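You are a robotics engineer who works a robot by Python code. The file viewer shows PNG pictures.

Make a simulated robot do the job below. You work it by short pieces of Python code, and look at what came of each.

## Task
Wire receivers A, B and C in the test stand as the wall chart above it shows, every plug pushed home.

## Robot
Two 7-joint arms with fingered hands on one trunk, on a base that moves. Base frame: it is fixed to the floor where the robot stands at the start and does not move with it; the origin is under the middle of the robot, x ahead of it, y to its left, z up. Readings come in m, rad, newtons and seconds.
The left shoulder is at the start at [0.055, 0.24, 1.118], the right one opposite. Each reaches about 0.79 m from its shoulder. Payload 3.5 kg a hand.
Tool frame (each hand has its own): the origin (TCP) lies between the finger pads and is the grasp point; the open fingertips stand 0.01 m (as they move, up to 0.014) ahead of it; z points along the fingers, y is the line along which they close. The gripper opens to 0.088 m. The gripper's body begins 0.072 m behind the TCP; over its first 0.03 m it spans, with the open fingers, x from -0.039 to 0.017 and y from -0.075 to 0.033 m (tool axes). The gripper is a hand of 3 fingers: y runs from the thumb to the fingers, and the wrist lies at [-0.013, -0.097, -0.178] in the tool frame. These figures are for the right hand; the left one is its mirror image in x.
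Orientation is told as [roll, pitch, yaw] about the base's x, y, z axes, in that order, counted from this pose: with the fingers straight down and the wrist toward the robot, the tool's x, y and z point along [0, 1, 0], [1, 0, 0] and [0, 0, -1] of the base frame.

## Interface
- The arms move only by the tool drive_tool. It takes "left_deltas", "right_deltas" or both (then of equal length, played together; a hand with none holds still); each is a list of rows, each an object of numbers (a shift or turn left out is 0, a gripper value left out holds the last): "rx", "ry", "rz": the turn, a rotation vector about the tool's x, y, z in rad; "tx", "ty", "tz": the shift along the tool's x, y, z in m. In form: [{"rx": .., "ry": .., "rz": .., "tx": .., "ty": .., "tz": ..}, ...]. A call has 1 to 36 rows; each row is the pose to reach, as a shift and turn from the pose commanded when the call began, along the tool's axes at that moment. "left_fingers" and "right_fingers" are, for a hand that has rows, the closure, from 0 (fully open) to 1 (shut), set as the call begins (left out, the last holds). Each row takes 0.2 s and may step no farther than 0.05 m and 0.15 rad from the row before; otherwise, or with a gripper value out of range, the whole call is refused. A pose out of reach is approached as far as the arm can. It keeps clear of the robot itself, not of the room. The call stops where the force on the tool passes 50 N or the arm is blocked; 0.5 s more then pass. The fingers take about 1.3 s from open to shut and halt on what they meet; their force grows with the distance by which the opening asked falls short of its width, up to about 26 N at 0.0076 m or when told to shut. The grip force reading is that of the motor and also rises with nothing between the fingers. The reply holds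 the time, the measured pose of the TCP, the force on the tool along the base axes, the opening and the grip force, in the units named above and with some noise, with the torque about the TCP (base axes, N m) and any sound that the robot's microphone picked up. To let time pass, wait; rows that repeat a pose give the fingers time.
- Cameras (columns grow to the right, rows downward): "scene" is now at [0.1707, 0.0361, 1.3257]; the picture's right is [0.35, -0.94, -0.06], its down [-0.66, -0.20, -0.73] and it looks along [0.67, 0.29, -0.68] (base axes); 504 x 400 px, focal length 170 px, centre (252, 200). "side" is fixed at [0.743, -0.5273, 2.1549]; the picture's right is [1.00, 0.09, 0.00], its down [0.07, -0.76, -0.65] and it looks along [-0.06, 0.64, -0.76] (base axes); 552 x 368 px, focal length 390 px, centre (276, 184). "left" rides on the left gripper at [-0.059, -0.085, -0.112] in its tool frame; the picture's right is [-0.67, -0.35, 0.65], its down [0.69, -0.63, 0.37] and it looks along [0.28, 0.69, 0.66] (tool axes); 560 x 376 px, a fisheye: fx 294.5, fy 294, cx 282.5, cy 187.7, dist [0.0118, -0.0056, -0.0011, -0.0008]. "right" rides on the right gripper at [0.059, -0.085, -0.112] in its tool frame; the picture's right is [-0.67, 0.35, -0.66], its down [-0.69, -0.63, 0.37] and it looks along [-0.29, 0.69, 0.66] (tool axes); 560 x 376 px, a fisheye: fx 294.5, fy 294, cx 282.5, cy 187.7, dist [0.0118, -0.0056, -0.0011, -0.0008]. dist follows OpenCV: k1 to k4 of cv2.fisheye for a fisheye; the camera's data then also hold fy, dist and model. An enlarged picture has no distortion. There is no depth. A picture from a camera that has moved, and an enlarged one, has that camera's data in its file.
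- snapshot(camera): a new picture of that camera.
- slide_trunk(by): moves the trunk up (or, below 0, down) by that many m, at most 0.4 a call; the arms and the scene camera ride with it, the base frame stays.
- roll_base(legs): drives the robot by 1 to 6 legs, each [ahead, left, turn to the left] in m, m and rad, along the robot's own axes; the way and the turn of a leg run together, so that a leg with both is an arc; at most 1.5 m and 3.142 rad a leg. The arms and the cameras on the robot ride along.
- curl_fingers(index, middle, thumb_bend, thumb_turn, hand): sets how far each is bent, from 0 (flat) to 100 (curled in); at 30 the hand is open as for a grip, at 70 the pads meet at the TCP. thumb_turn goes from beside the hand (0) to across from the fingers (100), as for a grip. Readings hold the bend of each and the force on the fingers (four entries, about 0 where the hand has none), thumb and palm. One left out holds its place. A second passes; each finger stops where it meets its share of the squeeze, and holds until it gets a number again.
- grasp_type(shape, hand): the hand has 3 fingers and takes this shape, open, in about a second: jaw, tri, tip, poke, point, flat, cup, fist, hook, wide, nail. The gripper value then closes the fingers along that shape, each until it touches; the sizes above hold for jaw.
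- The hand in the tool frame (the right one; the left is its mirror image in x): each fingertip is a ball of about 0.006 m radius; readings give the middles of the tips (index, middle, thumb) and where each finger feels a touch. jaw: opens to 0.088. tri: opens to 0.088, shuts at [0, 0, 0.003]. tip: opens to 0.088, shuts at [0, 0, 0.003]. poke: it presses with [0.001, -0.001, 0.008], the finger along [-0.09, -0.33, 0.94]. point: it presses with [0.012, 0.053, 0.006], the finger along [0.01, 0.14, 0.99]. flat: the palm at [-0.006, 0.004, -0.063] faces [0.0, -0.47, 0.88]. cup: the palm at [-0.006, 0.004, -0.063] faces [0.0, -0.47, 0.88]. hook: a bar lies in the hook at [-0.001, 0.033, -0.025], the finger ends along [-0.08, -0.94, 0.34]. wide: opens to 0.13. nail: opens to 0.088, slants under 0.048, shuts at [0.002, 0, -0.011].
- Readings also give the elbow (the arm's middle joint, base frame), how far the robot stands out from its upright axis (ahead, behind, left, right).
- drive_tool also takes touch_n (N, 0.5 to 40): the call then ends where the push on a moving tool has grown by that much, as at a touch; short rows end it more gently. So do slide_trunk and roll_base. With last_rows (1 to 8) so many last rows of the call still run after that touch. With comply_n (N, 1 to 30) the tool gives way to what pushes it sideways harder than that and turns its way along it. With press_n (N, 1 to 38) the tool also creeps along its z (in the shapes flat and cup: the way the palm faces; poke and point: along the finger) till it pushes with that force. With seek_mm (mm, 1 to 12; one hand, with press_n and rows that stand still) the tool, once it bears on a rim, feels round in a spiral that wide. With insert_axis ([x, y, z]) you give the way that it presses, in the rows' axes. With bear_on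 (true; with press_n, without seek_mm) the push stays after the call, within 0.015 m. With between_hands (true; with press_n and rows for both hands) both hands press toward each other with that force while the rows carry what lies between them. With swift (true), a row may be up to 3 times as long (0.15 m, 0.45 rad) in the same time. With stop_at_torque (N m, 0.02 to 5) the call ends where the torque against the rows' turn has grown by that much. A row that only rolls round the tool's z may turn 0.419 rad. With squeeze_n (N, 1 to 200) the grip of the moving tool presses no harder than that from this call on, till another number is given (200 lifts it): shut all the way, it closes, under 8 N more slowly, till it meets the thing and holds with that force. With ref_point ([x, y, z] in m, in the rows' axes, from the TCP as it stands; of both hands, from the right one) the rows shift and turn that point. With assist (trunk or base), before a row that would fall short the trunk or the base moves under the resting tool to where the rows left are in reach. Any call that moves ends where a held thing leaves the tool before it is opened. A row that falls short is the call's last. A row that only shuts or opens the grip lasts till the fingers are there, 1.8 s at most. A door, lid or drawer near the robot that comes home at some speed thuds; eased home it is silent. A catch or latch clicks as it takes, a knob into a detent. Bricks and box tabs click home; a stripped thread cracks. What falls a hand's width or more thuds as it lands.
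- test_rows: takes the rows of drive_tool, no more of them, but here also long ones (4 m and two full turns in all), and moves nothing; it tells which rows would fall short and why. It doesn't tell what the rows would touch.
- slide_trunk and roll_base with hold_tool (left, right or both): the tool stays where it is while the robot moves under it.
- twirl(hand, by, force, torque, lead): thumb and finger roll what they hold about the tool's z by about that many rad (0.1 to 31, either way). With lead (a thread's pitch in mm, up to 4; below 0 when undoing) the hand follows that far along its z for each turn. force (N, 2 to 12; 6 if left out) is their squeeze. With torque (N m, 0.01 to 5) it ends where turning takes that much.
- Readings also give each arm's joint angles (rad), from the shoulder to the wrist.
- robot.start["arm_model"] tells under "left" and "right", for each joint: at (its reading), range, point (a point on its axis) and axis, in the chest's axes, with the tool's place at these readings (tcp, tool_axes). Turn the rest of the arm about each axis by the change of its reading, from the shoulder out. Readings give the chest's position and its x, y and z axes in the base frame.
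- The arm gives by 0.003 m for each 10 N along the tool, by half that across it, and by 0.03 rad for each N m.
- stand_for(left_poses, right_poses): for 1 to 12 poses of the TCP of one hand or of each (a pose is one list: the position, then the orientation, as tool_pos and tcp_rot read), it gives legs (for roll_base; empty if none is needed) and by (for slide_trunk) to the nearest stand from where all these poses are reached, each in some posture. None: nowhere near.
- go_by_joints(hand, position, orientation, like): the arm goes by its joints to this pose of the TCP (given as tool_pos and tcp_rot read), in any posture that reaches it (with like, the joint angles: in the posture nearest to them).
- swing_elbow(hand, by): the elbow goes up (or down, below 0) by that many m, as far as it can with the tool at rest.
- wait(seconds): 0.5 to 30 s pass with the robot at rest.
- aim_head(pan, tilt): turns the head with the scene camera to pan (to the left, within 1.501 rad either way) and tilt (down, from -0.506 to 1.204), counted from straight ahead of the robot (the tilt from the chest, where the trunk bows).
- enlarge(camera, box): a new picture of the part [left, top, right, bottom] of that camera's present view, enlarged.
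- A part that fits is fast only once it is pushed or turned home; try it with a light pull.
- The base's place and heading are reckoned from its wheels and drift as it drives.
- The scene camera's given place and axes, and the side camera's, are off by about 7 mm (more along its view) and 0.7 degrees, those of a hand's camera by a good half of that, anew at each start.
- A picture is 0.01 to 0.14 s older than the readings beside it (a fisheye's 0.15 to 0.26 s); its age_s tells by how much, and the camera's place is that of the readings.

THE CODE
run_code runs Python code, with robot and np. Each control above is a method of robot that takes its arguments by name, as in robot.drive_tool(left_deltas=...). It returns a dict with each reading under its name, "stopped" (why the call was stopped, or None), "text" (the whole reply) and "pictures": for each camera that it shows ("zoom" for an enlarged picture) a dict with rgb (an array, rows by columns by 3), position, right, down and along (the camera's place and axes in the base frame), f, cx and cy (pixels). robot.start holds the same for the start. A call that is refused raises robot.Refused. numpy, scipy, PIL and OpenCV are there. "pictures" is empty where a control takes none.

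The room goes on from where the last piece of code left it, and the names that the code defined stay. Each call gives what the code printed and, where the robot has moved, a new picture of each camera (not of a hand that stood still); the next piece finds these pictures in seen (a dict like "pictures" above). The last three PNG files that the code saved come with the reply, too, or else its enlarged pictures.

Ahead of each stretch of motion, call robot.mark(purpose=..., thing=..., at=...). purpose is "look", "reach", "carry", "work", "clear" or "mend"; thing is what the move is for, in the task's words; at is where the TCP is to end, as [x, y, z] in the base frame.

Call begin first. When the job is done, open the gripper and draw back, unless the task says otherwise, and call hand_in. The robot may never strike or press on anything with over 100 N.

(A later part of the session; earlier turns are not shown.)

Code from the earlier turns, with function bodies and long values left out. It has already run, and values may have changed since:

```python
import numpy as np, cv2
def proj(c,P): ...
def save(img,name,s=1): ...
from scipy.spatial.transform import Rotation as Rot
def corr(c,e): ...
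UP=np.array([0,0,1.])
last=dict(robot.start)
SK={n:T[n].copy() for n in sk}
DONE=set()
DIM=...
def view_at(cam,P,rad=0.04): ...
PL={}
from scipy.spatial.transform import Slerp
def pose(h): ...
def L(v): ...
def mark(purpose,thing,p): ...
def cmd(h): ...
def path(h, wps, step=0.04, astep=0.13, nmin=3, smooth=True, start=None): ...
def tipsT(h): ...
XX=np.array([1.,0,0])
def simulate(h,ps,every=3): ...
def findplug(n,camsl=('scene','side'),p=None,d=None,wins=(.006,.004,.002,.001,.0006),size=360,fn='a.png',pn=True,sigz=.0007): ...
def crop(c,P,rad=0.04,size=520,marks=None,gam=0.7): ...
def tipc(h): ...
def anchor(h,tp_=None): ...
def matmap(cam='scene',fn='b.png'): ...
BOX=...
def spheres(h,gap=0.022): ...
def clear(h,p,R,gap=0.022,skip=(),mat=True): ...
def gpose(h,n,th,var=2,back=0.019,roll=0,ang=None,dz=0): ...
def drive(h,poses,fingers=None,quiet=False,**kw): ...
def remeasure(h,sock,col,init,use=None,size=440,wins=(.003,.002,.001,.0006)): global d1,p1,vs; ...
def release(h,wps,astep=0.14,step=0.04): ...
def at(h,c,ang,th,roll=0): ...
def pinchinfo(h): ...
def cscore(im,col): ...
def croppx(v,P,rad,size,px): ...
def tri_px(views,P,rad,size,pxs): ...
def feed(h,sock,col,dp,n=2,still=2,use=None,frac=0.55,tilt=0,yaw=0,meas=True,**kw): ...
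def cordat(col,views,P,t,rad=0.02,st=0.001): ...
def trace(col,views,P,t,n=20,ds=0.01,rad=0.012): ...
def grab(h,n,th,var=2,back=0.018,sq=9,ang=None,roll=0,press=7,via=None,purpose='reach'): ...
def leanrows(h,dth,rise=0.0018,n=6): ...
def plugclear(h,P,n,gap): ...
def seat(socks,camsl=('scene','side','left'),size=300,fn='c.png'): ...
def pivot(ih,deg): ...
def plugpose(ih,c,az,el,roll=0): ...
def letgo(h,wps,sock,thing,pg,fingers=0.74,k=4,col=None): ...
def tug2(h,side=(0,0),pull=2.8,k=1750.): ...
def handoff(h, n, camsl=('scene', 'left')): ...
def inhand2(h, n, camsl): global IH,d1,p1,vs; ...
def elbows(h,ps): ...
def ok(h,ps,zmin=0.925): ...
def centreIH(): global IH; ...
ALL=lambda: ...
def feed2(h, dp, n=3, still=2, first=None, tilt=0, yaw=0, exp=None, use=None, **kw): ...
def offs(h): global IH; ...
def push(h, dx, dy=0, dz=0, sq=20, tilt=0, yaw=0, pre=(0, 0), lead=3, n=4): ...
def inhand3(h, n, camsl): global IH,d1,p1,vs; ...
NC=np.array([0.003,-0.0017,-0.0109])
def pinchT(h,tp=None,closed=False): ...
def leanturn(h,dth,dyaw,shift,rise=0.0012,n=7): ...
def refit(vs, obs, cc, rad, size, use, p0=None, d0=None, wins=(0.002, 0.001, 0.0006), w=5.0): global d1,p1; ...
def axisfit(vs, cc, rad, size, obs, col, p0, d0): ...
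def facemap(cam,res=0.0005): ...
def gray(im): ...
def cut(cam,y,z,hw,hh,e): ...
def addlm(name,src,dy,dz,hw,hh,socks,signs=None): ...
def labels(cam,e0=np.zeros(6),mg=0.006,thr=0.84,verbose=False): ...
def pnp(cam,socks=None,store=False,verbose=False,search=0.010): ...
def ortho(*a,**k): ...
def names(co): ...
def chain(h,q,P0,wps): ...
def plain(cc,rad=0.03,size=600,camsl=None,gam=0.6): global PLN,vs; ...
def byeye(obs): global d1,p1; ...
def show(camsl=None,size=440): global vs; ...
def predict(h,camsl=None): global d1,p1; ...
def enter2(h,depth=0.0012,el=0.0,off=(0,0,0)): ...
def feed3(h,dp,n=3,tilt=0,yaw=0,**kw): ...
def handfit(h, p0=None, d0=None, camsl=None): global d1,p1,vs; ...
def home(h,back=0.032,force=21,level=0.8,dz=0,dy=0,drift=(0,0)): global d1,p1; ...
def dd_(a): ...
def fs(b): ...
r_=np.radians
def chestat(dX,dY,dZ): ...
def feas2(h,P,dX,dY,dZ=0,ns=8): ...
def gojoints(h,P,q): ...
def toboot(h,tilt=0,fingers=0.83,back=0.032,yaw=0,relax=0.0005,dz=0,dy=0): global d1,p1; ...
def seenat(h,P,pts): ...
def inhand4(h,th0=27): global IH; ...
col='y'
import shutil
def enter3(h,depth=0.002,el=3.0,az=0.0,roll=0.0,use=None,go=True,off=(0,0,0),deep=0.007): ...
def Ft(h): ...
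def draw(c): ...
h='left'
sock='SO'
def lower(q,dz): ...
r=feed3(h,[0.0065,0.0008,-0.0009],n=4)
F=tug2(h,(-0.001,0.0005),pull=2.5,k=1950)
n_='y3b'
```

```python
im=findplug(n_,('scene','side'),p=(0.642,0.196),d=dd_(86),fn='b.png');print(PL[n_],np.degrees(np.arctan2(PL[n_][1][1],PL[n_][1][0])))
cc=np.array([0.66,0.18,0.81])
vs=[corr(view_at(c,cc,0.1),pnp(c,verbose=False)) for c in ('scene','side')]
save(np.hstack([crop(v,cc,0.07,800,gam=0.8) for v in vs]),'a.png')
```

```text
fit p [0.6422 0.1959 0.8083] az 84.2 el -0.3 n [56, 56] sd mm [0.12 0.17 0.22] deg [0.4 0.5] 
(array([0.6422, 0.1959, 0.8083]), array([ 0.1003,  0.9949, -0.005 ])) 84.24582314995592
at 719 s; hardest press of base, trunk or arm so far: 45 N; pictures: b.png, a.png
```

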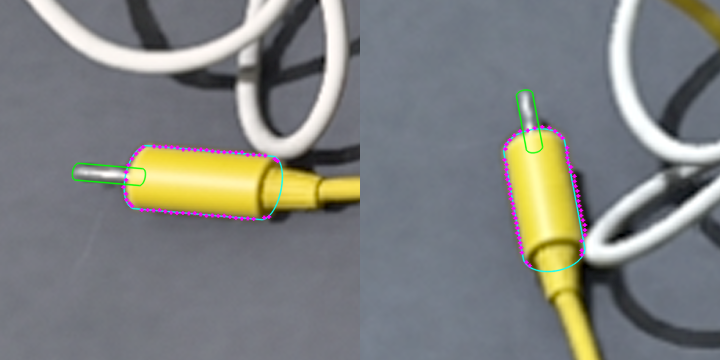

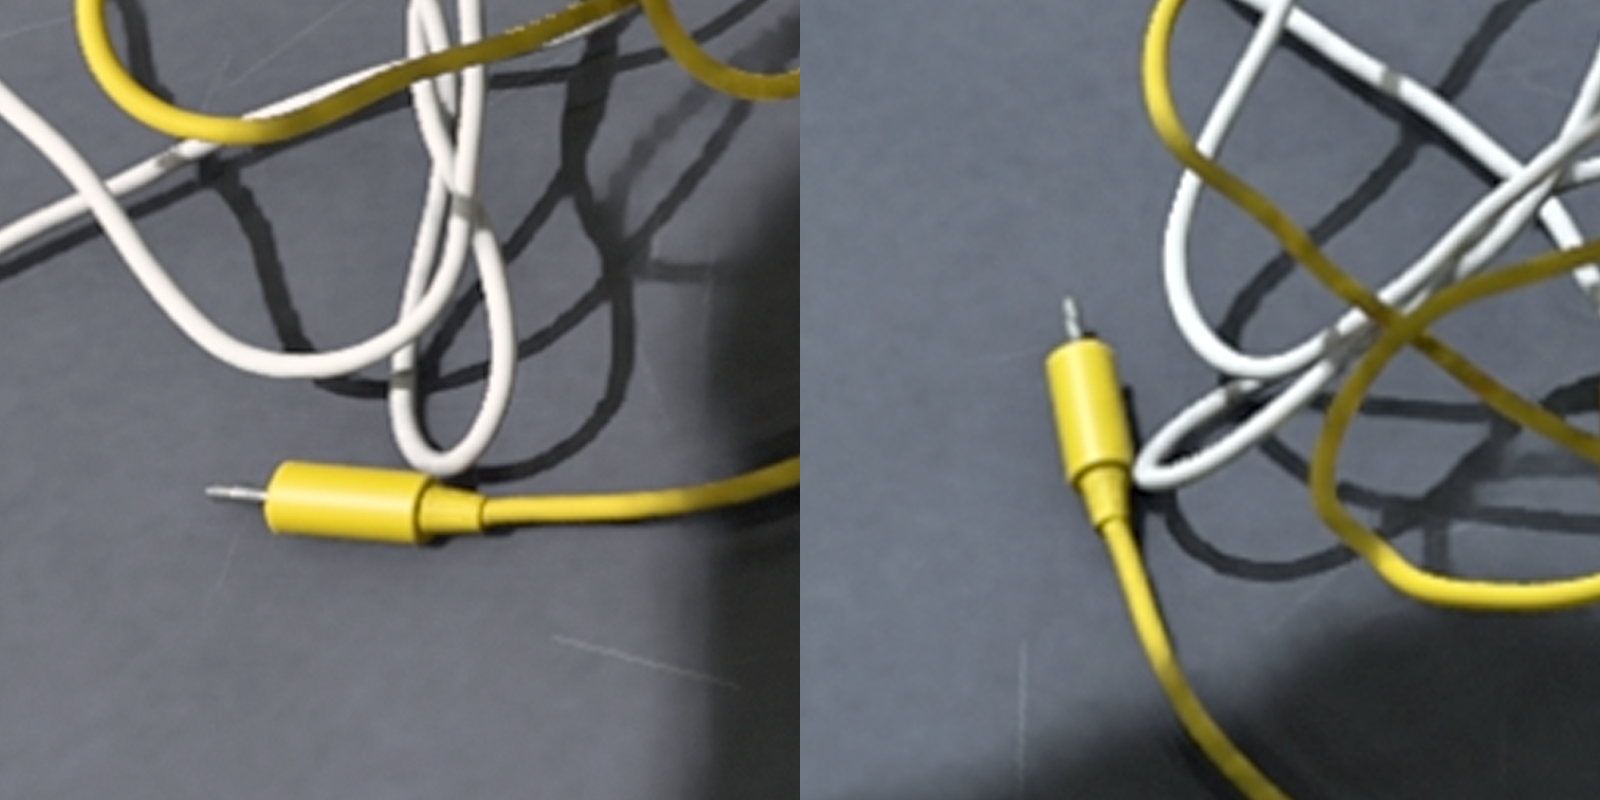

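```python
def cray(c,P,rad,size,uv):
    cen=proj(c,P);ppm=c['f']/((P-c['position'])@c['along']);k=size/2/(rad*ppm)
    u=(np.array(uv,float)-size/2)/k+cen
    d=c['along']+(u[0]-c['cx'])/c['f']*c['right']+(u[1]-c['cy'])/c['f']*c['down'];return np.array(c['position']),d/np.linalg.norm(d)
def dense(pl,n=30):
    pl=np.array(pl,float);return np.vstack([np.linspace(a,b,n) for a,b in zip(pl[:-1],pl[1:])])
def tri2(a,b):
    (o1,d1_),(o2,d2_)=a,b;t=np.linalg.lstsq(np.c_[d1_,-d2_],o2-o1,rcond=None)[0];x=o1+t[0]*d1_;y=o2+t[1]*d2_;return (x+y)/2,np.linalg.norm(x-y)
def curve(sc,sd):
    R2=[cray(vs[1],cc,0.07,800,(u-800,v)) for u,v in dense(sd)];out=[]
    for uv in sc:
        a=cray(vs[0],cc,0.07,800,uv);res=[tri2(a,b) for b in R2];e=np.array([x[1] for x in res])
        idx=[i for i in range(len(e)) if e[i]<0.001 and e[i]<=e[max(0,i-1)] and e[i]<=e[min(len(e)-1,i+1)]] or [e.argmin()]
        print(uv,[(np.round(res[i][0],4).tolist(),round(e[i]*1000,1)) for i in idx][:3])
print('A left strand');curve([(405,330),(402,380),(408,430),(425,458),(445,467)],[(1300,360),(1240,390),(1200,408),(1165,440),(1145,472)])
print('A right strand');curve([(445,467),(475,450),(498,400),(505,340),(490,260)],[(1145,472),(1165,482),(1220,455),(1280,410),(1330,365),(1420,300)])
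print('B');curve([(100,200),(150,280),(210,340),(290,365),(370,350),(430,305),(462,230)],[(1280,10),(1225,110),(1190,180),(1175,260),(1188,320),(1225,358),(1275,366),(1330,340),(1400,290)])
print(last[h+'_fingertips'],tipc(h),NC)
```

```text
A left strand
(405, 330) [([0.6767, 0.1851, 0.8063], np.float64(0.0))]
(402, 380) [([0.668, 0.1841, 0.8039], np.float64(0.5)), ([0.6668, 0.183, 0.8055], np.float64(0.0))]
(408, 430) [([0.6564, 0.1789, 0.8059], np.float64(0.0))]
(425, 458) [([0.6507, 0.1742, 0.8062], np.float64(0.1))]
(445, 467) [([0.6473, 0.1688, 0.809], np.float64(0.1))]
A right strand
(445, 467) [([0.6471, 0.1687, 0.8091], np.float64(0.3)), ([0.6539, 0.1742, 0.7976], np.float64(0.1))]
(475, 450) [([0.6495, 0.1638, 0.8111], np.float64(0.4)), ([0.6495, 0.1638, 0.8111], np.float64(0.4))]
(498, 400) [([0.6439, 0.1505, 0.8356], np.float64(1.0)), ([0.652, 0.1569, 0.8229], np.float64(0.0))]
(505, 340) [([0.6608, 0.1566, 0.8278], np.float64(0.1))]
(490, 260) [([0.6745, 0.1616, 0.8317], np.float64(0.1))]
B
(100, 200) [([0.6849, 0.2316, 0.8354], np.float64(0.1))]
(150, 280) [([0.6738, 0.2222, 0.827], np.float64(0.0))]
(210, 340) [([0.6656, 0.2113, 0.8207], np.float64(0.0))]
(290, 365) [([0.6616, 0.1968, 0.819], np.float64(0.1)), ([0.7053, 0.2343, 0.7494], np.float64(0.1))]
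(370, 350) [([0.664, 0.1832, 0.8198], np.float64(0.1)), ([0.6821, 0.1979, 0.7912], np.float64(0.1))]
(430, 305) [([0.6727, 0.1752, 0.8208], np.float64(0.6)), ([0.6727, 0.1752, 0.8208], np.float64(0.6))]
(462, 230) [([0.6568, 0.1509, 0.8665], np.float64(0.1)), ([0.6769, 0.1654, 0.8373], np.float64(0.0))]
[[-0.0047, 0.005, -0.0108], [0.0063, -0.0021, -0.0494], [-0.0028, -0.0086, -0.0121]] [-0.0015 -0.0005 -0.011 ] [ 0.003  -0.0017 -0.0109]
at 719 s; hardest press of base, trunk or arm so far: 45 N; pictures: none, as the robot has not moved
```

```python
cc=np.array([0.70,0.14,0.85])
vs=[corr(view_at(c,cc,0.2),pnp(c,verbose=False)) for c in ('scene','side')]
save(np.hstack([crop(v,cc,0.16,800,gam=0.8) for v in vs]),'a.png')
print(BOX)
```

```text
{'sup': ([0.872, -0.295, 0.872], [1.0, -0.107, 0.962]), 'mon': ([0.872, -0.331, 1.017], [1.05, -0.112, 1.27]), 'dish': ([0.872, 0.244, 0.872], [1.0, 0.431, 0.962]), 'sel': ([0.872, -0.056, 1.052], [1.0, 0.192, 1.136]), 'rec': ([0.872, -0.046, 0.8], [1.0, 0.183, 1.021]), 'board': ([0.995, -0.35, 0.8], [1.05, 0.55, 1.25])}
at 719 s; hardest press of base, trunk or arm so far: 45 N; pictures: a.png
```

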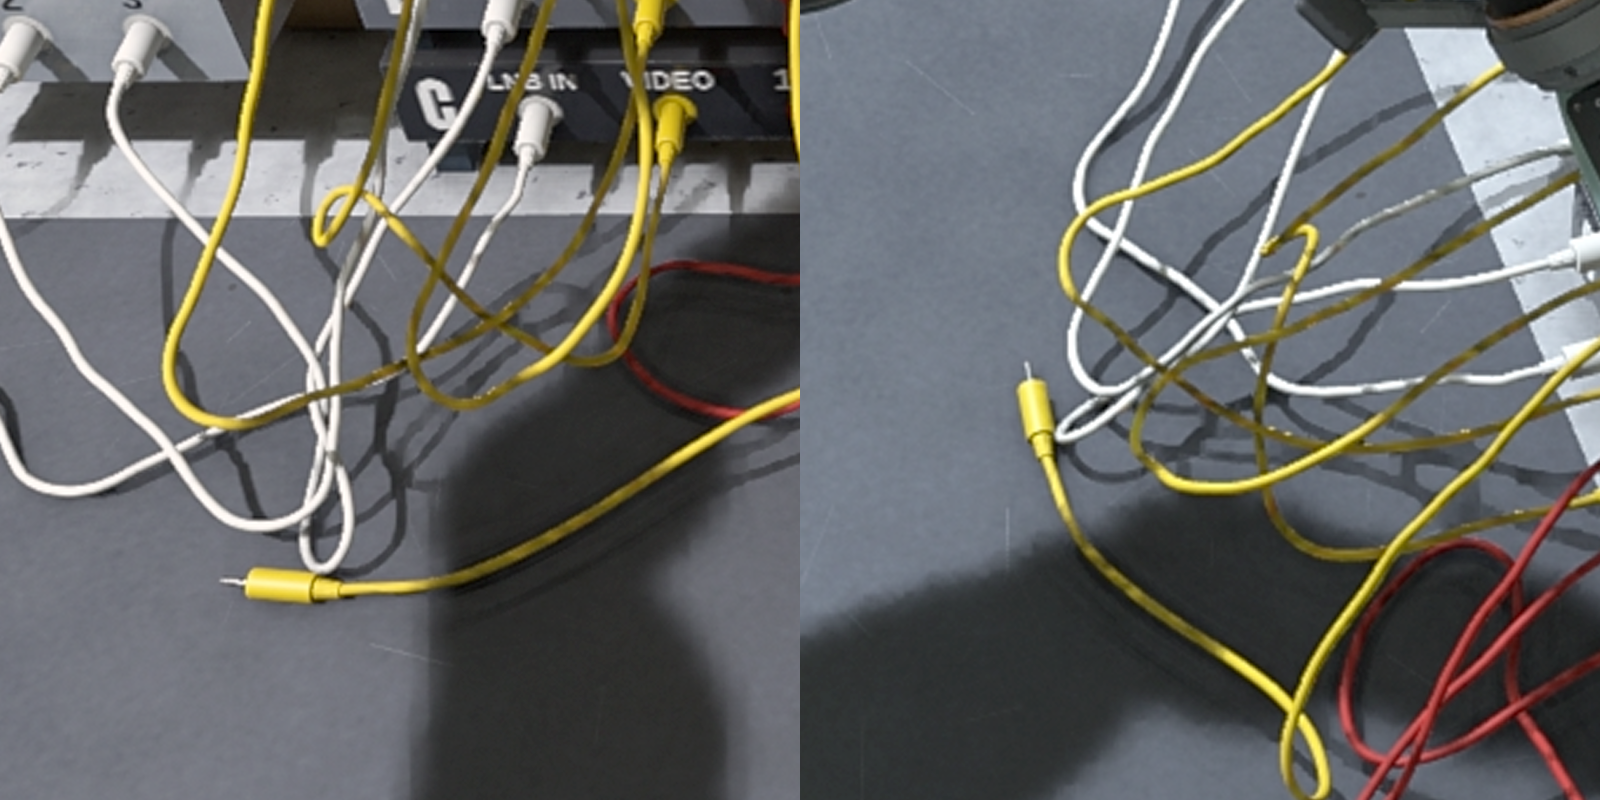

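```python
def curve(sc,sd,rad=0.16):
    R2=[cray(vs[1],cc,rad,800,(u-800,v)) for u,v in dense(sd)];out=[]
    for uv in sc:
        a=cray(vs[0],cc,rad,800,uv);res=[tri2(a,b) for b in R2];e=np.array([x[1] for x in res])
        idx=[i for i in range(len(e)) if e[i]<0.001 and e[i]<=e[max(0,i-1)] and e[i]<=e[min(len(e)-1,i+1)]] or [e.argmin()]
        print(uv,[(np.round(res[i][0],3).tolist(),float(round(e[i]*1000,1))) for i in idx][:3])
print('Y1');curve([(262,30),(240,170),(200,280),(170,360),(185,408),(235,425),(300,402),(400,368),(500,315),(570,245)],[(1340,58),(1220,155),(1120,198),(1075,222),(1063,262),(1080,300),(1150,360),(1240,420),(1350,448),(1470,430),(1600,395)])
print('Y2');curve([(530,40),(480,170),(435,275),(412,345),(425,385),(460,405),(520,378),(590,320),(640,200)],[(1575,178),(1400,275),(1270,335),(1170,370),(1137,425),(1150,470),(1210,488),(1290,470),(1400,410),(1600,285)])
print('own');curve([(400,588),(500,562),(600,512),(700,450),(790,400)],[(1050,465),(1068,525),(1110,575),(1200,640),(1290,705),(1320,760)])
```

```text
Y1
(262, 30) [([0.742, 0.156, 1.002], 0.1)]
(240, 170) [([0.715, 0.169, 0.963], 0.1)]
(200, 280) [([0.691, 0.187, 0.932], 0.2)]
(170, 360) [([0.676, 0.202, 0.906], 0.1)]
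(185, 408) [([0.662, 0.196, 0.896], 0.2)]
(235, 425) [([0.661, 0.18, 0.887], 0.1)]
(300, 402) [([0.668, 0.157, 0.892], 0.0)]
(400, 368) [([0.688, 0.128, 0.885], 0.0), ([0.901, 0.251, 0.617], 0.1)]
(500, 315) [([0.72, 0.098, 0.878], 0.0), ([0.775, 0.122, 0.814], 0.1)]
(570, 245) [([0.734, 0.068, 0.903], 0.0), ([0.745, 0.071, 0.892], 0.0)]
Y2
(530, 40) [([0.743, 0.066, 0.996], 0.3), ([0.85, 0.102, 0.913], 0.4)]
(480, 170) [([0.722, 0.089, 0.955], 0.3), ([0.835, 0.136, 0.848], 0.1)]
(435, 275) [([0.701, 0.108, 0.923], 0.2), ([0.829, 0.172, 0.783], 0.3)]
(412, 345) [([0.682, 0.116, 0.907], 0.3), ([0.817, 0.191, 0.742], 1.0)]
(425, 385) [([0.673, 0.113, 0.894], 0.1), ([0.782, 0.173, 0.753], 0.2)]
(460, 405) [([0.666, 0.099, 0.892], 0.0), ([0.744, 0.14, 0.789], 0.4)]
(520, 378) [([0.663, 0.072, 0.912], 0.1), ([0.701, 0.09, 0.862], 0.2)]
(590, 320) [([0.68, 0.049, 0.923], 0.6), ([0.68, 0.049, 0.923], 0.6)]
(640, 200) [([0.647, 0.014, 1.014], 0.2), ([0.71, 0.031, 0.951], 0.2)]
own
(400, 588) [([0.64, 0.137, 0.808], 0.1)]
(500, 562) [([0.647, 0.097, 0.815], 0.2)]
(600, 512) [([0.669, 0.061, 0.815], 0.1)]
(700, 450) [([0.684, 0.02, 0.837], 0.0)]
(790, 400) [([0.694, -0.017, 0.856], 0.3)]
at 719 s; hardest press of base, trunk or arm so far: 45 N; pictures: none, as the robot has not moved
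```

```python
pg,Rg=gpose(h,n_,r_(3),back=0.005)
hov=(pg+[-0.03,0,0.035],Rg)
print(feas2(h,hov,0,0))
print(feas2(h,gpose(h,n_,r_(3),back=0.018),0,0))
p,R=cmd(h)
sl=Slerp([0,1],Rot.from_matrix([R,Rg]))
wps=[(p+[-0.07,0.0,0.04],sl(0.1).as_matrix()),(np.array([0.63,0.13,1.0]),sl(0.65).as_matrix()),(pg+[-0.045,0,0.09],Rg),hov]
ps=release(h,wps);print(len(ps));simulate(h,ps);ok(h,ps)
```

```text
{-1: (array([ 0.3918,  1.0687, -0.3023,  2.3857,  1.1638, -1.7514,  1.3636]), np.float64(0.12756364118496988), np.float64(0.9417456940018393)), 1: (array([ 1.1856,  1.5465, -1.3329,  2.4201, -2.8623,  1.2367, -2.0946]), np.float64(0.0), np.float64(1.1148457298950178))}
{-1: (array([ 0.5625,  1.1328, -0.5935,  2.2512,  1.017 , -1.5465,  1.4132]), np.float64(0.2620437883212232), np.float64(0.9646265183171747)), 1: None}
17
    [ 0.848 -0.026  1.067] [ 1.65  0.59 -0.66  1.11  1.89 -1.6  -0.47] 0.0 [0.57 0.22 1.11]
    [ 0.811 -0.026  1.101] [ 1.68  0.68 -0.68  1.3   1.93 -1.65 -0.23] 0.0 [0.57 0.24 1.12]
    [0.726 0.028 1.07 ] [ 1.52  1.   -0.71  1.88  1.83 -1.59  0.42] 0.0 [0.53 0.33 1.11]
    [0.655 0.104 1.018] [ 1.31  1.34 -0.68  2.29  1.72 -1.53  0.92] 0.0 [0.45 0.41 1.12]
    [0.614 0.162 0.942] [ 1.04  1.55 -0.7   2.48  1.47 -1.44  1.35] 0.0 [0.39 0.45 1.12]
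    [0.608 0.193 0.848] [ 0.8   1.49 -0.81  2.44  1.12 -1.4   1.61] 0.0 [0.37 0.45 1.08]
    [0.612 0.193 0.831] [ 0.77  1.45 -0.83  2.41  1.06 -1.39  1.6 ] 0.0 [0.38 0.45 1.06]
min margin 0.01
elbow lowest [0.375 0.451 1.061] row 16 end [0.38 0.45 1.06] ikerr 0.000
at 719 s; hardest press of base, trunk or arm so far: 45 N; pictures: scene, side
```

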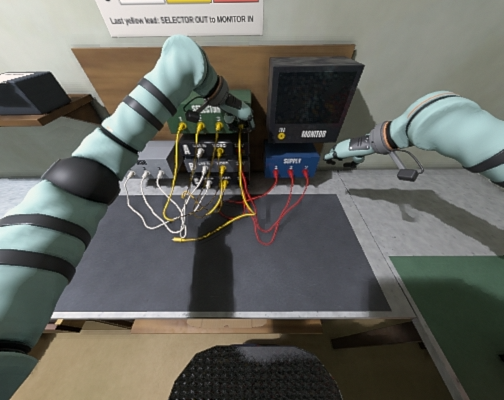

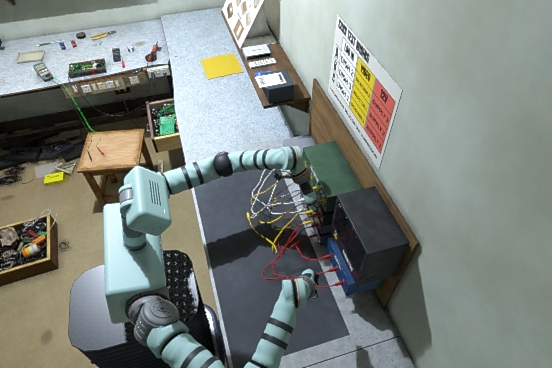

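```python
pg,Rg=gpose(h,n_,r_(3),back=0.005)
hov=(pg+[-0.022,0,0.032],Rg)
wps=[(p+[-0.07,0.0,0.04],R),at(h,[0.665,0.10,1.02],r_(22),r_(15)),at(h,[0.622,0.17,0.92],r_(50),r_(5)),hov]
ps=release(h,wps);print(len(ps));simulate(h,ps,every=2);ok(h,ps)
OB=np.array([[0.742,0.156,1.002],[0.715,0.169,0.963],[0.691,0.187,0.932],[0.676,0.202,0.906],[0.662,0.196,0.896],[0.661,0.18,0.887],[0.668,0.157,0.892],[0.688,0.128,0.885]])
OB2=np.array([[0.743,0.066,0.996],[0.722,0.089,0.955],[0.701,0.108,0.923],[0.682,0.116,0.907],[0.673,0.113,0.894],[0.666,0.099,0.892],[0.663,0.072,0.912],[0.68,0.049,0.923],[0.71,0.031,0.951]])
OBS=np.vstack([dense(OB,6),dense(OB2,6)])
def cordclear(P):
    nm,C,rr=spheres(h,0.018);W=C@P[1].T+P[0];d=np.linalg.norm(W[:,None]-OBS[None],axis=2).min(1)-rr-0.002;return round(float(d.min())*1000),nm[d.argmin()]
print([cordclear(P) for P in ps]);print(cordclear(gpose(h,n_,r_(3),back=0.005)),cordclear(gpose(h,n_,r_(3),back=0.018)))
```

```text
19
    [ 0.848 -0.026  1.067] [ 1.65  0.59 -0.66  1.11  1.89 -1.6  -0.47] 0.0 [0.57 0.22 1.11]
    [ 0.839 -0.026  1.085] [ 1.68  0.61 -0.66  1.14  1.92 -1.63 -0.42] 0.0 [0.57 0.22 1.12]
    [ 0.777 -0.022  1.103] [ 1.64  0.75 -0.67  1.47  1.98 -1.67 -0.16] 0.0 [0.56 0.26 1.12]
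    [0.733 0.026 1.067] [ 1.49  0.95 -0.65  1.78  1.98 -1.62  0.06] 0.0 [0.53 0.33 1.1 ]
    [0.69  0.077 1.028] [ 1.31  1.14 -0.6   2.01  1.96 -1.54  0.22] 0.0 [0.49 0.38 1.09]
    [0.657 0.12  0.983] [ 1.09  1.31 -0.54  2.18  1.87 -1.41  0.38] 0.0 [0.43 0.42 1.08]
    [0.634 0.156 0.932] [ 0.84  1.44 -0.49  2.29  1.68 -1.26  0.58] 0.0 [0.39 0.45 1.08]
    [0.623 0.177 0.889] [ 0.69  1.47 -0.51  2.35  1.43 -1.22  0.89] 0.0 [0.37 0.45 1.07]
    [0.621 0.186 0.853] [ 0.64  1.4  -0.58  2.37  1.2  -1.36  1.27] 0.0 [0.37 0.45 1.04]
    [0.62  0.193 0.828] [ 0.61  1.33 -0.62  2.37  1.1  -1.49  1.5 ] 0.0 [0.37 0.45 1.02]
min margin 0.14
elbow lowest [0.367 0.446 1.02 ] row 18 end [0.37 0.45 1.02] ikerr 0.000
[(131, 'cam'), (133, 'cam'), (137, 'thDIP'), (135, 'thDIP'), (124, 'thDIP'), (97, 'thDIP'), (75, 'thDIP'), (67, 'thDIP'), (63, 'idxDIP'), (64, 'midPIP'), (62, 'midPIP'), (57, 'idxPIP'), (48, 'idxDIP'), (33, 'idxDIP'), (19, 'idxDIP'), (3, 'idxPIP'), (-2, 'idxPIP'), (0, 'idxP1'), (0, 'midMCP')]
(1, 'palm2') (-2, 'palm1')
at 719 s; hardest press of base, trunk or arm so far: 45 N; pictures: scene, side
```

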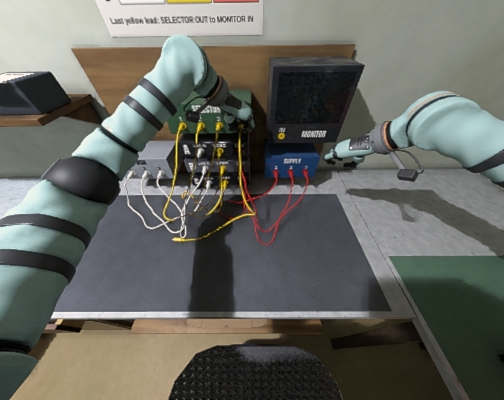

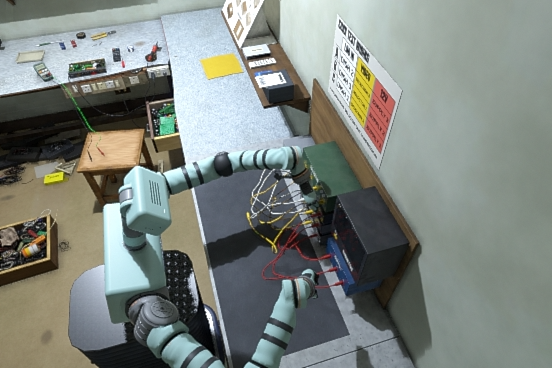

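```python
hov=(pg+[-0.026,0,0.032],Rg)
wps=[(p+[-0.07,0.0,0.04],R),at(h,[0.66,0.10,1.02],r_(22),r_(15)),at(h,[0.612,0.17,0.92],r_(48),r_(5)),hov]
print([cordclear(P) for P in release(h,wps)][-6:])
r=letgo(h,wps,'SO','yellow lead plug for MONITOR IN',gpose(h,n_,r_(3),back=0.018)[0],fingers=0.82)
print(last[h+'_fingertips'])
```

```text
[(37, 'idxDIP'), (22, 'idxPIP'), (7, 'idxPIP'), (2, 'idxPIP'), (4, 'idxP1'), (4, 'midMCP')]
clearance 22.3 mm thDIP-S3 row 0/17
elbow lowest [0.364 0.447 1.019] row 18 end [0.36 0.45 1.02] ikerr 0.000
t 721.4 left p [ 0.8114 -0.0277  1.0988] F [-0.2  0.3 -0.5] w 0.0156 g 0.0 ff [0.1, 0.1, 0.0, 0.1, 0.0, 0.0] q [ 1.68  0.67 -0.67  1.3   1.96 -1.66 -0.28] stop: None
  >> hardest press of base, trunk or arm so far: 45 N | stops so far: 1
elbow lowest [0.364 0.447 1.019] row 15 end [0.36 0.45 1.02] ikerr 0.000
t 725.6 left p [0.6157 0.1929 0.8273] F [ 0.6 -0.5  0.5] w 0.0156 g 0.0 ff [0.1, 0.0, 0.0, 0.1, 0.1, 0.0] q [ 0.6   1.33 -0.62  2.39  1.09 -1.51  1.52] stop: None
  >> hardest press of base, trunk or arm so far: 45 N | stops so far: 1
[[-0.0023, 0.0138, -0.0101], [0.0075, -0.0033, -0.0404], [-0.0025, -0.0143, -0.0126]]
at 726 s; hardest press of base, trunk or arm so far: 45 N; pictures: scene, left, side
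```

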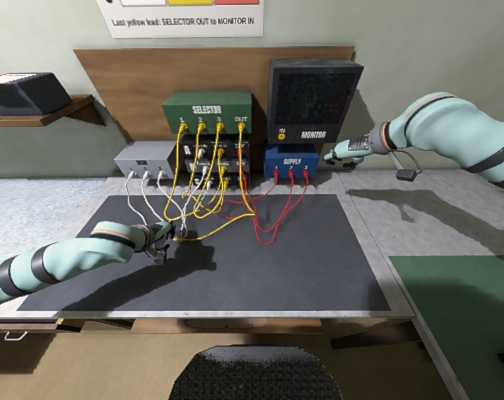

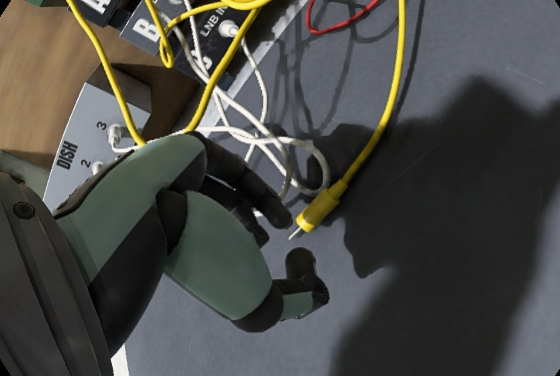

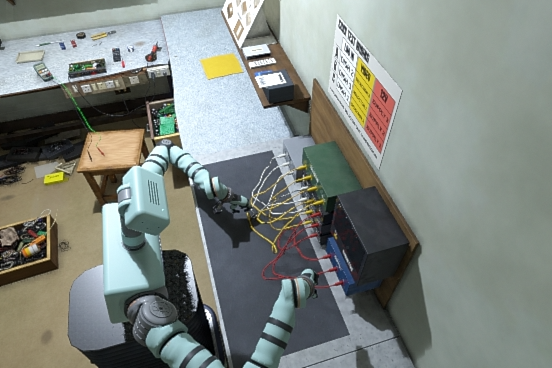

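```python
e,im=handoff(h,n_,('scene','side'));save(im,'b.png')
plain(PL[n_][0]+[0.008,-0.012,0.005],rad=0.045,size=520,camsl=[h,'scene','side'])
print(PL[n_],DIM['y'])
```

```text
fit p [0.6425 0.1962 0.8077] az 84.1 el -0.4 n [56, 56] sd mm [0.12 0.16 0.22] deg [0.4 0.5] 
fit p [0.6432 0.1963 0.8073] az 83.8 el -0.4 n [55] sd mm [0.14 0.13 0.01] deg [0.7 0.6] 
true-reading mm [-0.7 -0.2  0.4] deg 0.2 reading-cmd [-0.7 -0.1 -0.6]
['left', 'scene', 'side']
(array([0.6425, 0.1962, 0.8077]), array([ 0.1035,  0.9946, -0.0073])) {'R': 0.006, 'L': 0.0255, 'Rp': 0.0016, 'Lp': 0.013}
at 726 s; hardest press of base, trunk or arm so far: 45 N; pictures: b.png, a.png
```

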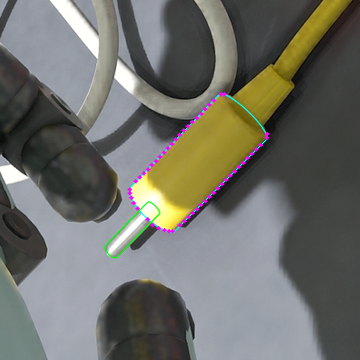

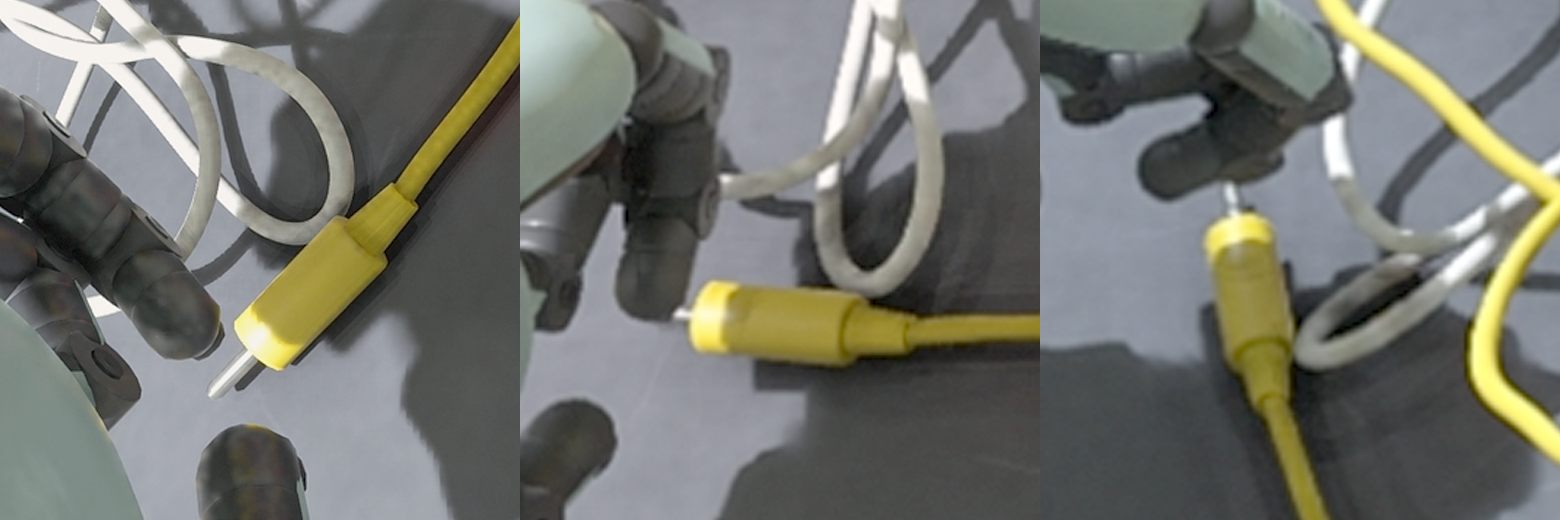

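```python
pt,Rt=pose(h);anchor(h,(pt+e*[1,1,0],Rt))
G=lambda b,dx,dz:(gpose(h,n_,r_(3),back=b)[0]+[dx,0,dz],gpose(h,n_,r_(3),back=b)[1])
ps=path(h,[G(0.002,-0.006,0.019),G(0.002,0.0003,0.010),G(0.003,0.0003,0.002),G(0.018,0.0003,0.0012)],step=0.008,astep=0.07);ps+=[ps[-1]]
for P in ps: print(np.round((P[0]-G(0.018,0,0)[0])*1000,1))
assert ok(h,ps)
r=drive(h,ps,touch_n=4);print(last[h+'_fingertips'],last.get(h+'_touch'),np.round((pose(h)[0]-G(0.018,0,0)[0])*1000,1))
plain(PL[n_][0]+[0.006,-0.016,0.003],rad=0.04,size=520,camsl=[h,'scene','side'])
```

```text
[-23.1  13.   29.7]
[-17.1  13.9  26.3]
[-10.6  14.9  22.6]
[-4.4 15.8 18.4]
[ 0.3 15.9 12.3]
[ 1.9 15.3  5.2]
[ 1.4 10.5  1.8]
[0.7 3.5 1.4]
[0.3 0.  1.2]
[0.3 0.  1.2]
elbow lowest [0.381 0.429 0.985] row 8 end [0.38 0.43 0.98] ikerr 0.000
t 728.4 left p [0.6415 0.181  0.7965] F [0.7 1.9 1.7] w 0.0162 g 0.0 ff [0.0, 0.0, 0.0, 0.0, 0.1, 0.0] q [ 0.64  1.19 -0.69  2.26  1.02 -1.51  1.47] stop: None
  >> hardest press of base, trunk or arm so far: 45 N | stops so far: 1
[[-0.0019, 0.0152, -0.0097], [0.0075, -0.0033, -0.0404], [-0.0025, -0.0143, -0.0126]] None [0.2 0.7 0.6]
['left', 'scene', 'side']
at 729 s; hardest press of base, trunk or arm so far: 45 N; pictures: scene, left, side, a.png
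```

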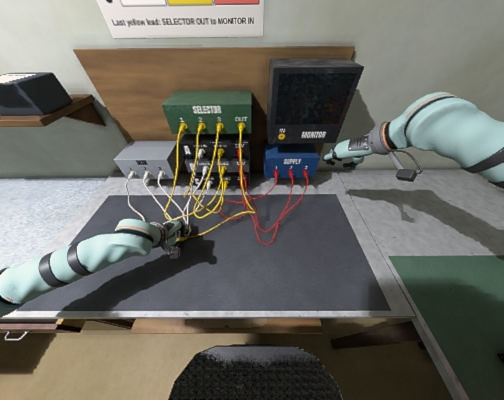

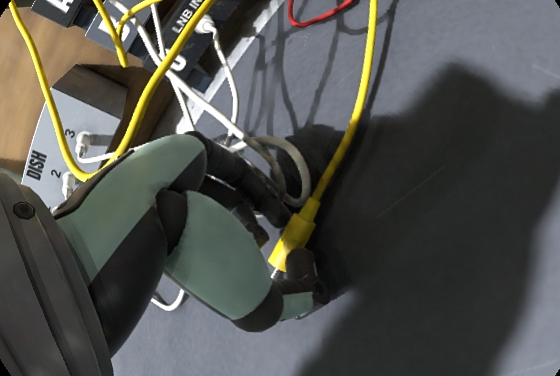

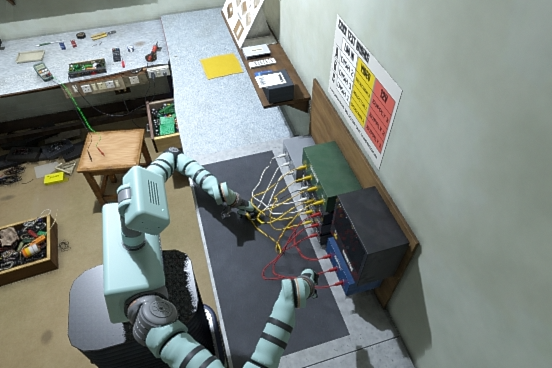

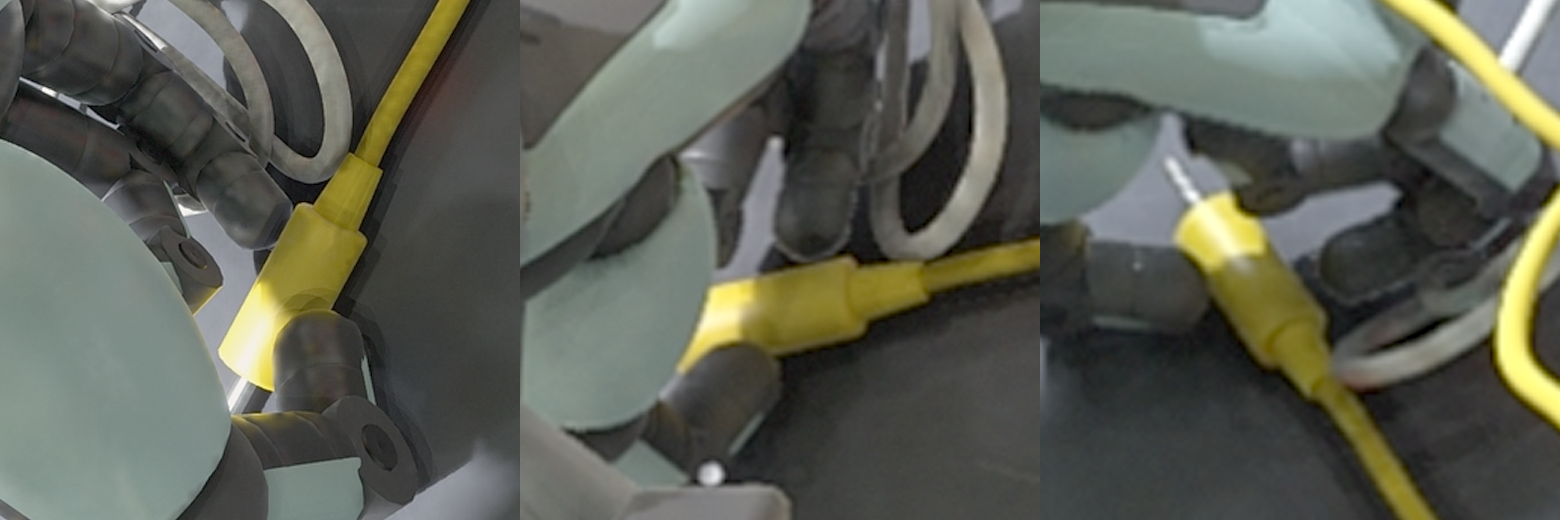

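```python
im=findplug(n_,('scene','side',h),p=(0.636,0.194),d=dd_(104),fn='a.png',pn=True,wins=(.004,.003,.002,.001,.0006),size=450) if False else None
old=PL[n_]
im1=findplug(n_,('scene','side'),p=(0.636,0.194),d=dd_(104),fn=None,wins=(.003,.002,.001,.0006),size=450);A=PL[n_]
im2=findplug(n_,(h,),p=A[0]-e*[1,1,0],d=A[1],pn=False,fn=None,sigz=1e-5,wins=(.003,.002,.001,.0006),size=450);B=PL[n_];PL[n_]=A
save(np.hstack([im1,im2]),'a.png')
print(np.round(tipsT(h),4));pt,Rt=pose(h);print(np.round(pt+np.array(last[h+'_fingertips'])@Rt.T,4))
```

```text
fit p [0.6374 0.1932 0.8082] az 104.6 el -0.0 n [40, 56] sd mm [0.15 0.2  0.29] deg [0.5 0.5] 
fit p [0.6367 0.1932 0.8073] az 104.9 el -0.1 n [37] sd mm [0.21 0.17 0.01] deg [0.9 0.6] 
[[0.6564 0.177  0.806 ]
 [0.6389 0.1866 0.8373]
 [0.627  0.1793 0.809 ]]
[[0.6564 0.177  0.806 ]
 [0.6389 0.1866 0.8373]
 [0.627  0.1793 0.809 ]]
at 729 s; hardest press of base, trunk or arm so far: 45 N; pictures: a.png
```

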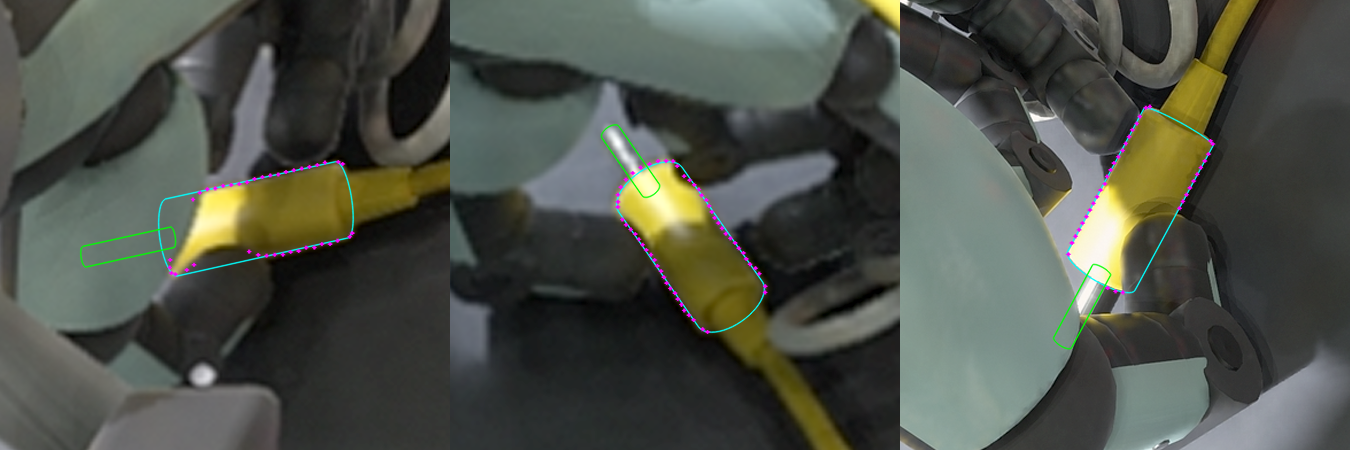

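```python
PL[n_]=(0.5*(A[0]+B[0]),A[1])
pg,Rg=gpose(h,n_,r_(3),back=0.018)
via=[(pg+[0,0,0.0015],Rg)]
ps=path(h,via+[(pg+[0,0,-0.0005],Rg)],step=0.012,astep=0.07);simulate(h,ps)
print(np.round(pg+np.array(last[h+'_fingertips'])@Rg.T,4),clear(h,pg,Rg,gap=0.016),cordclear((pg,Rg)))
```

```text
[0.642 0.18  0.797] [ 0.64  1.18 -0.69  2.25  1.01 -1.53  1.5 ] 0.0 [0.38 0.43 0.98]
    [0.642 0.179 0.797] [ 0.67  1.11 -0.71  2.25  1.04 -1.76  1.76] 0.0 [0.39 0.42 0.97]
    [0.642 0.178 0.795] [ 0.69  1.05 -0.72  2.24  1.08 -1.93  1.96] 0.0 [0.4  0.4  0.96]
min margin 0.26
[[0.6569 0.1794 0.8055]
 [0.637  0.1823 0.8366]
 [0.6285 0.1713 0.8083]] (np.float64(0.015027600096623961), 'midDIP', 'mat') (0, 'palm1')
at 729 s; hardest press of base, trunk or arm so far: 45 N; pictures: none, as the robot has not moved
```

```python
pg,Rg=gpose(h,n_,r_(3),back=0.0178,ang=r_(103))
ps=path(h,[(pg+[0,0,0.0018],Rg)],step=0.012,astep=0.12);assert ok(h,ps)
r=drive(h,ps)
p,R=cmd(h);dn=L(R.T@-UP)
r=drive(h,[(pg+[0,0,0.0007],Rg),(pg+[0,0,-0.0005],Rg)],touch_n=3)
print(last[h+'_fingertips'],last.get(h+'_touch'))
im2=findplug(n_,(h,),pn=False,fn='b.png',sigz=1e-5,wins=(.003,.002,.001,.0006),size=450)
pt,Rt=pose(h);print(np.round(pt+np.array(last[h+'_fingertips'])@Rt.T,4),np.round(PL[n_][0]-0.018*PL[n_][1],4))
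plain(PL[n_][0]+[0.008,-0.016,0.003],rad=0.04,size=520,camsl=[h,'scene','side'])
```

```text
elbow lowest [0.401 0.407 0.96 ] row 4 end [0.4  0.41 0.96] ikerr 0.000
t 730.5 left p [0.6422 0.1798 0.7971] F [-0.1 -0.3 -0.1] w 0.0163 g 0.1 ff [0.1, 0.0, 0.0, 0.0, 0.0, 0.0] q [ 0.69  1.07 -0.72  2.26  1.09 -1.92  1.93] stop: None
  >> hardest press of base, trunk or arm so far: 45 N | stops so far: 1
t 731.5 left p [0.6421 0.1791 0.7961] F [1.3 1.4 2.9] w 0.0163 g 0.0 ff [0.7, 0.0, 0.0, 0.0, 0.1, 0.1] q [ 0.69  1.06 -0.72  2.25  1.08 -1.92  1.93] stop: stopped in row 2 (left hand): the force on the tool changed by as much as was asked; the commanded pose now lies on the row's line, as far along as the tool got
  >> hardest press of base, trunk or arm so far: 45 N | stops so far: 1
[[-0.0022, 0.0139, -0.0109], [0.0075, -0.0033, -0.0404], [-0.0025, -0.0143, -0.0126]] [[-0.0048, 0.0121, -0.0036], None, None]
fit p [0.6357 0.1926 0.8073] az 110.1 el -0.0 n [46] sd mm [0.16 0.2  0.01] deg [0.8 0.6] 
[[0.6563 0.1795 0.8068]
 [0.6378 0.1835 0.8369]
 [0.6289 0.1728 0.8086]] [0.6419 0.1757 0.8073]
['left', 'scene', 'side']
at 732 s; hardest press of base, trunk or arm so far: 45 N; pictures: scene, left, side, b.png, a.png
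```

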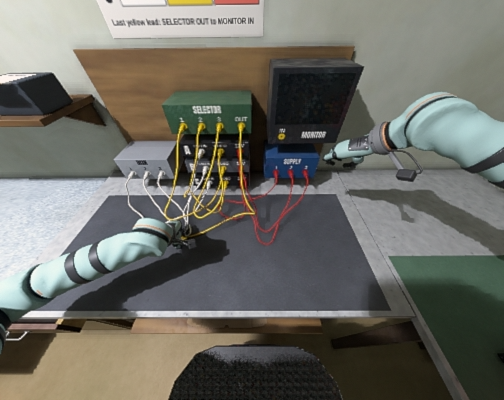

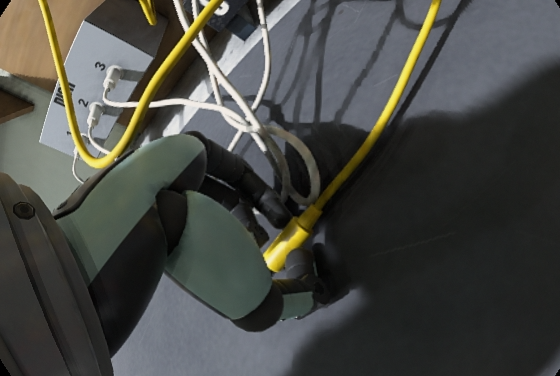

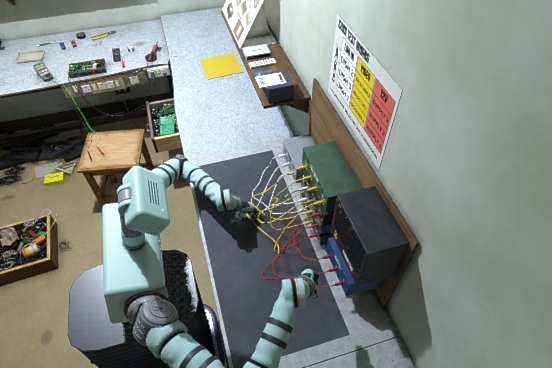

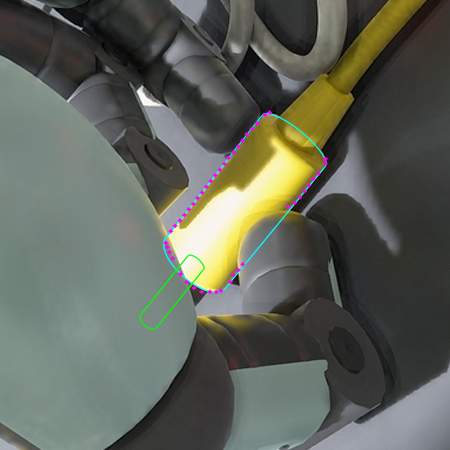

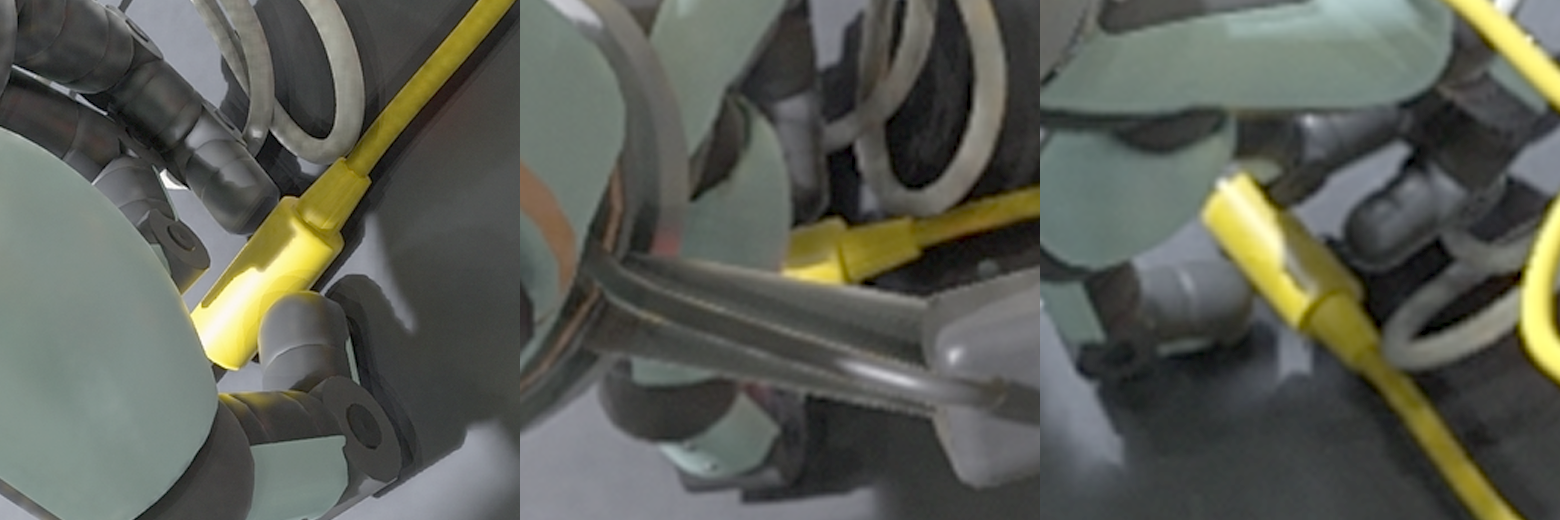

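```python
p,R=cmd(h);dn=L(R.T@-UP)
r=drive(h,[(p,R)]*5,fingers=1.0,squeeze_n=6,press_n=3.5,insert_axis=dn);t=np.array(last[h+'_fingertips']);print(t[[0,2]],last.get(h+'_touch'))
print('sep %.1f'%(np.linalg.norm(t[0]-t[2])*1000));print(np.round(tipsT(h),4))
inhand4(h,3);shutil.copy('a.png','b.png')
plain(PL[n_][0]+[0.008,-0.016,0.003],rad=0.04,size=520,camsl=[h,'scene','side'])
```

```text
t 734.1 left p [0.6424 0.179  0.7958] F [2.1 1.  3.4] w 0.0087 g 5.9 ff [4.6, 0.0, 0.0, 0.1, 4.2, 0.0] q [ 0.69  1.06 -0.72  2.25  1.08 -1.91  1.92] stop: None
  >> hardest press of base, trunk or arm so far: 45 N | stops so far: 1
[[-0.0037  0.0099 -0.0108]
 [-0.0022 -0.0118 -0.0122]] [[-0.0029, 0.0066, -0.0108], None, [-0.0025, -0.0063, -0.0121]]
sep 21.8
[[0.6531 0.1771 0.8064]
 [0.6396 0.1833 0.8458]
 [0.6316 0.1737 0.8079]]
fit p [0.6376 0.1931 0.807 ] az 106.7 el 0.2 n [38] sd mm [0.44 0.57 0.62] deg [2.6 3.2] 
pinch 18.3 mm behind shoulder; axis-pinch [0.  0.5 0.2] theta 2.7 yaw -3.8
['left', 'scene', 'side']
at 734 s; hardest press of base, trunk or arm so far: 45 N; pictures: scene, left, side, b.png, a.png
```

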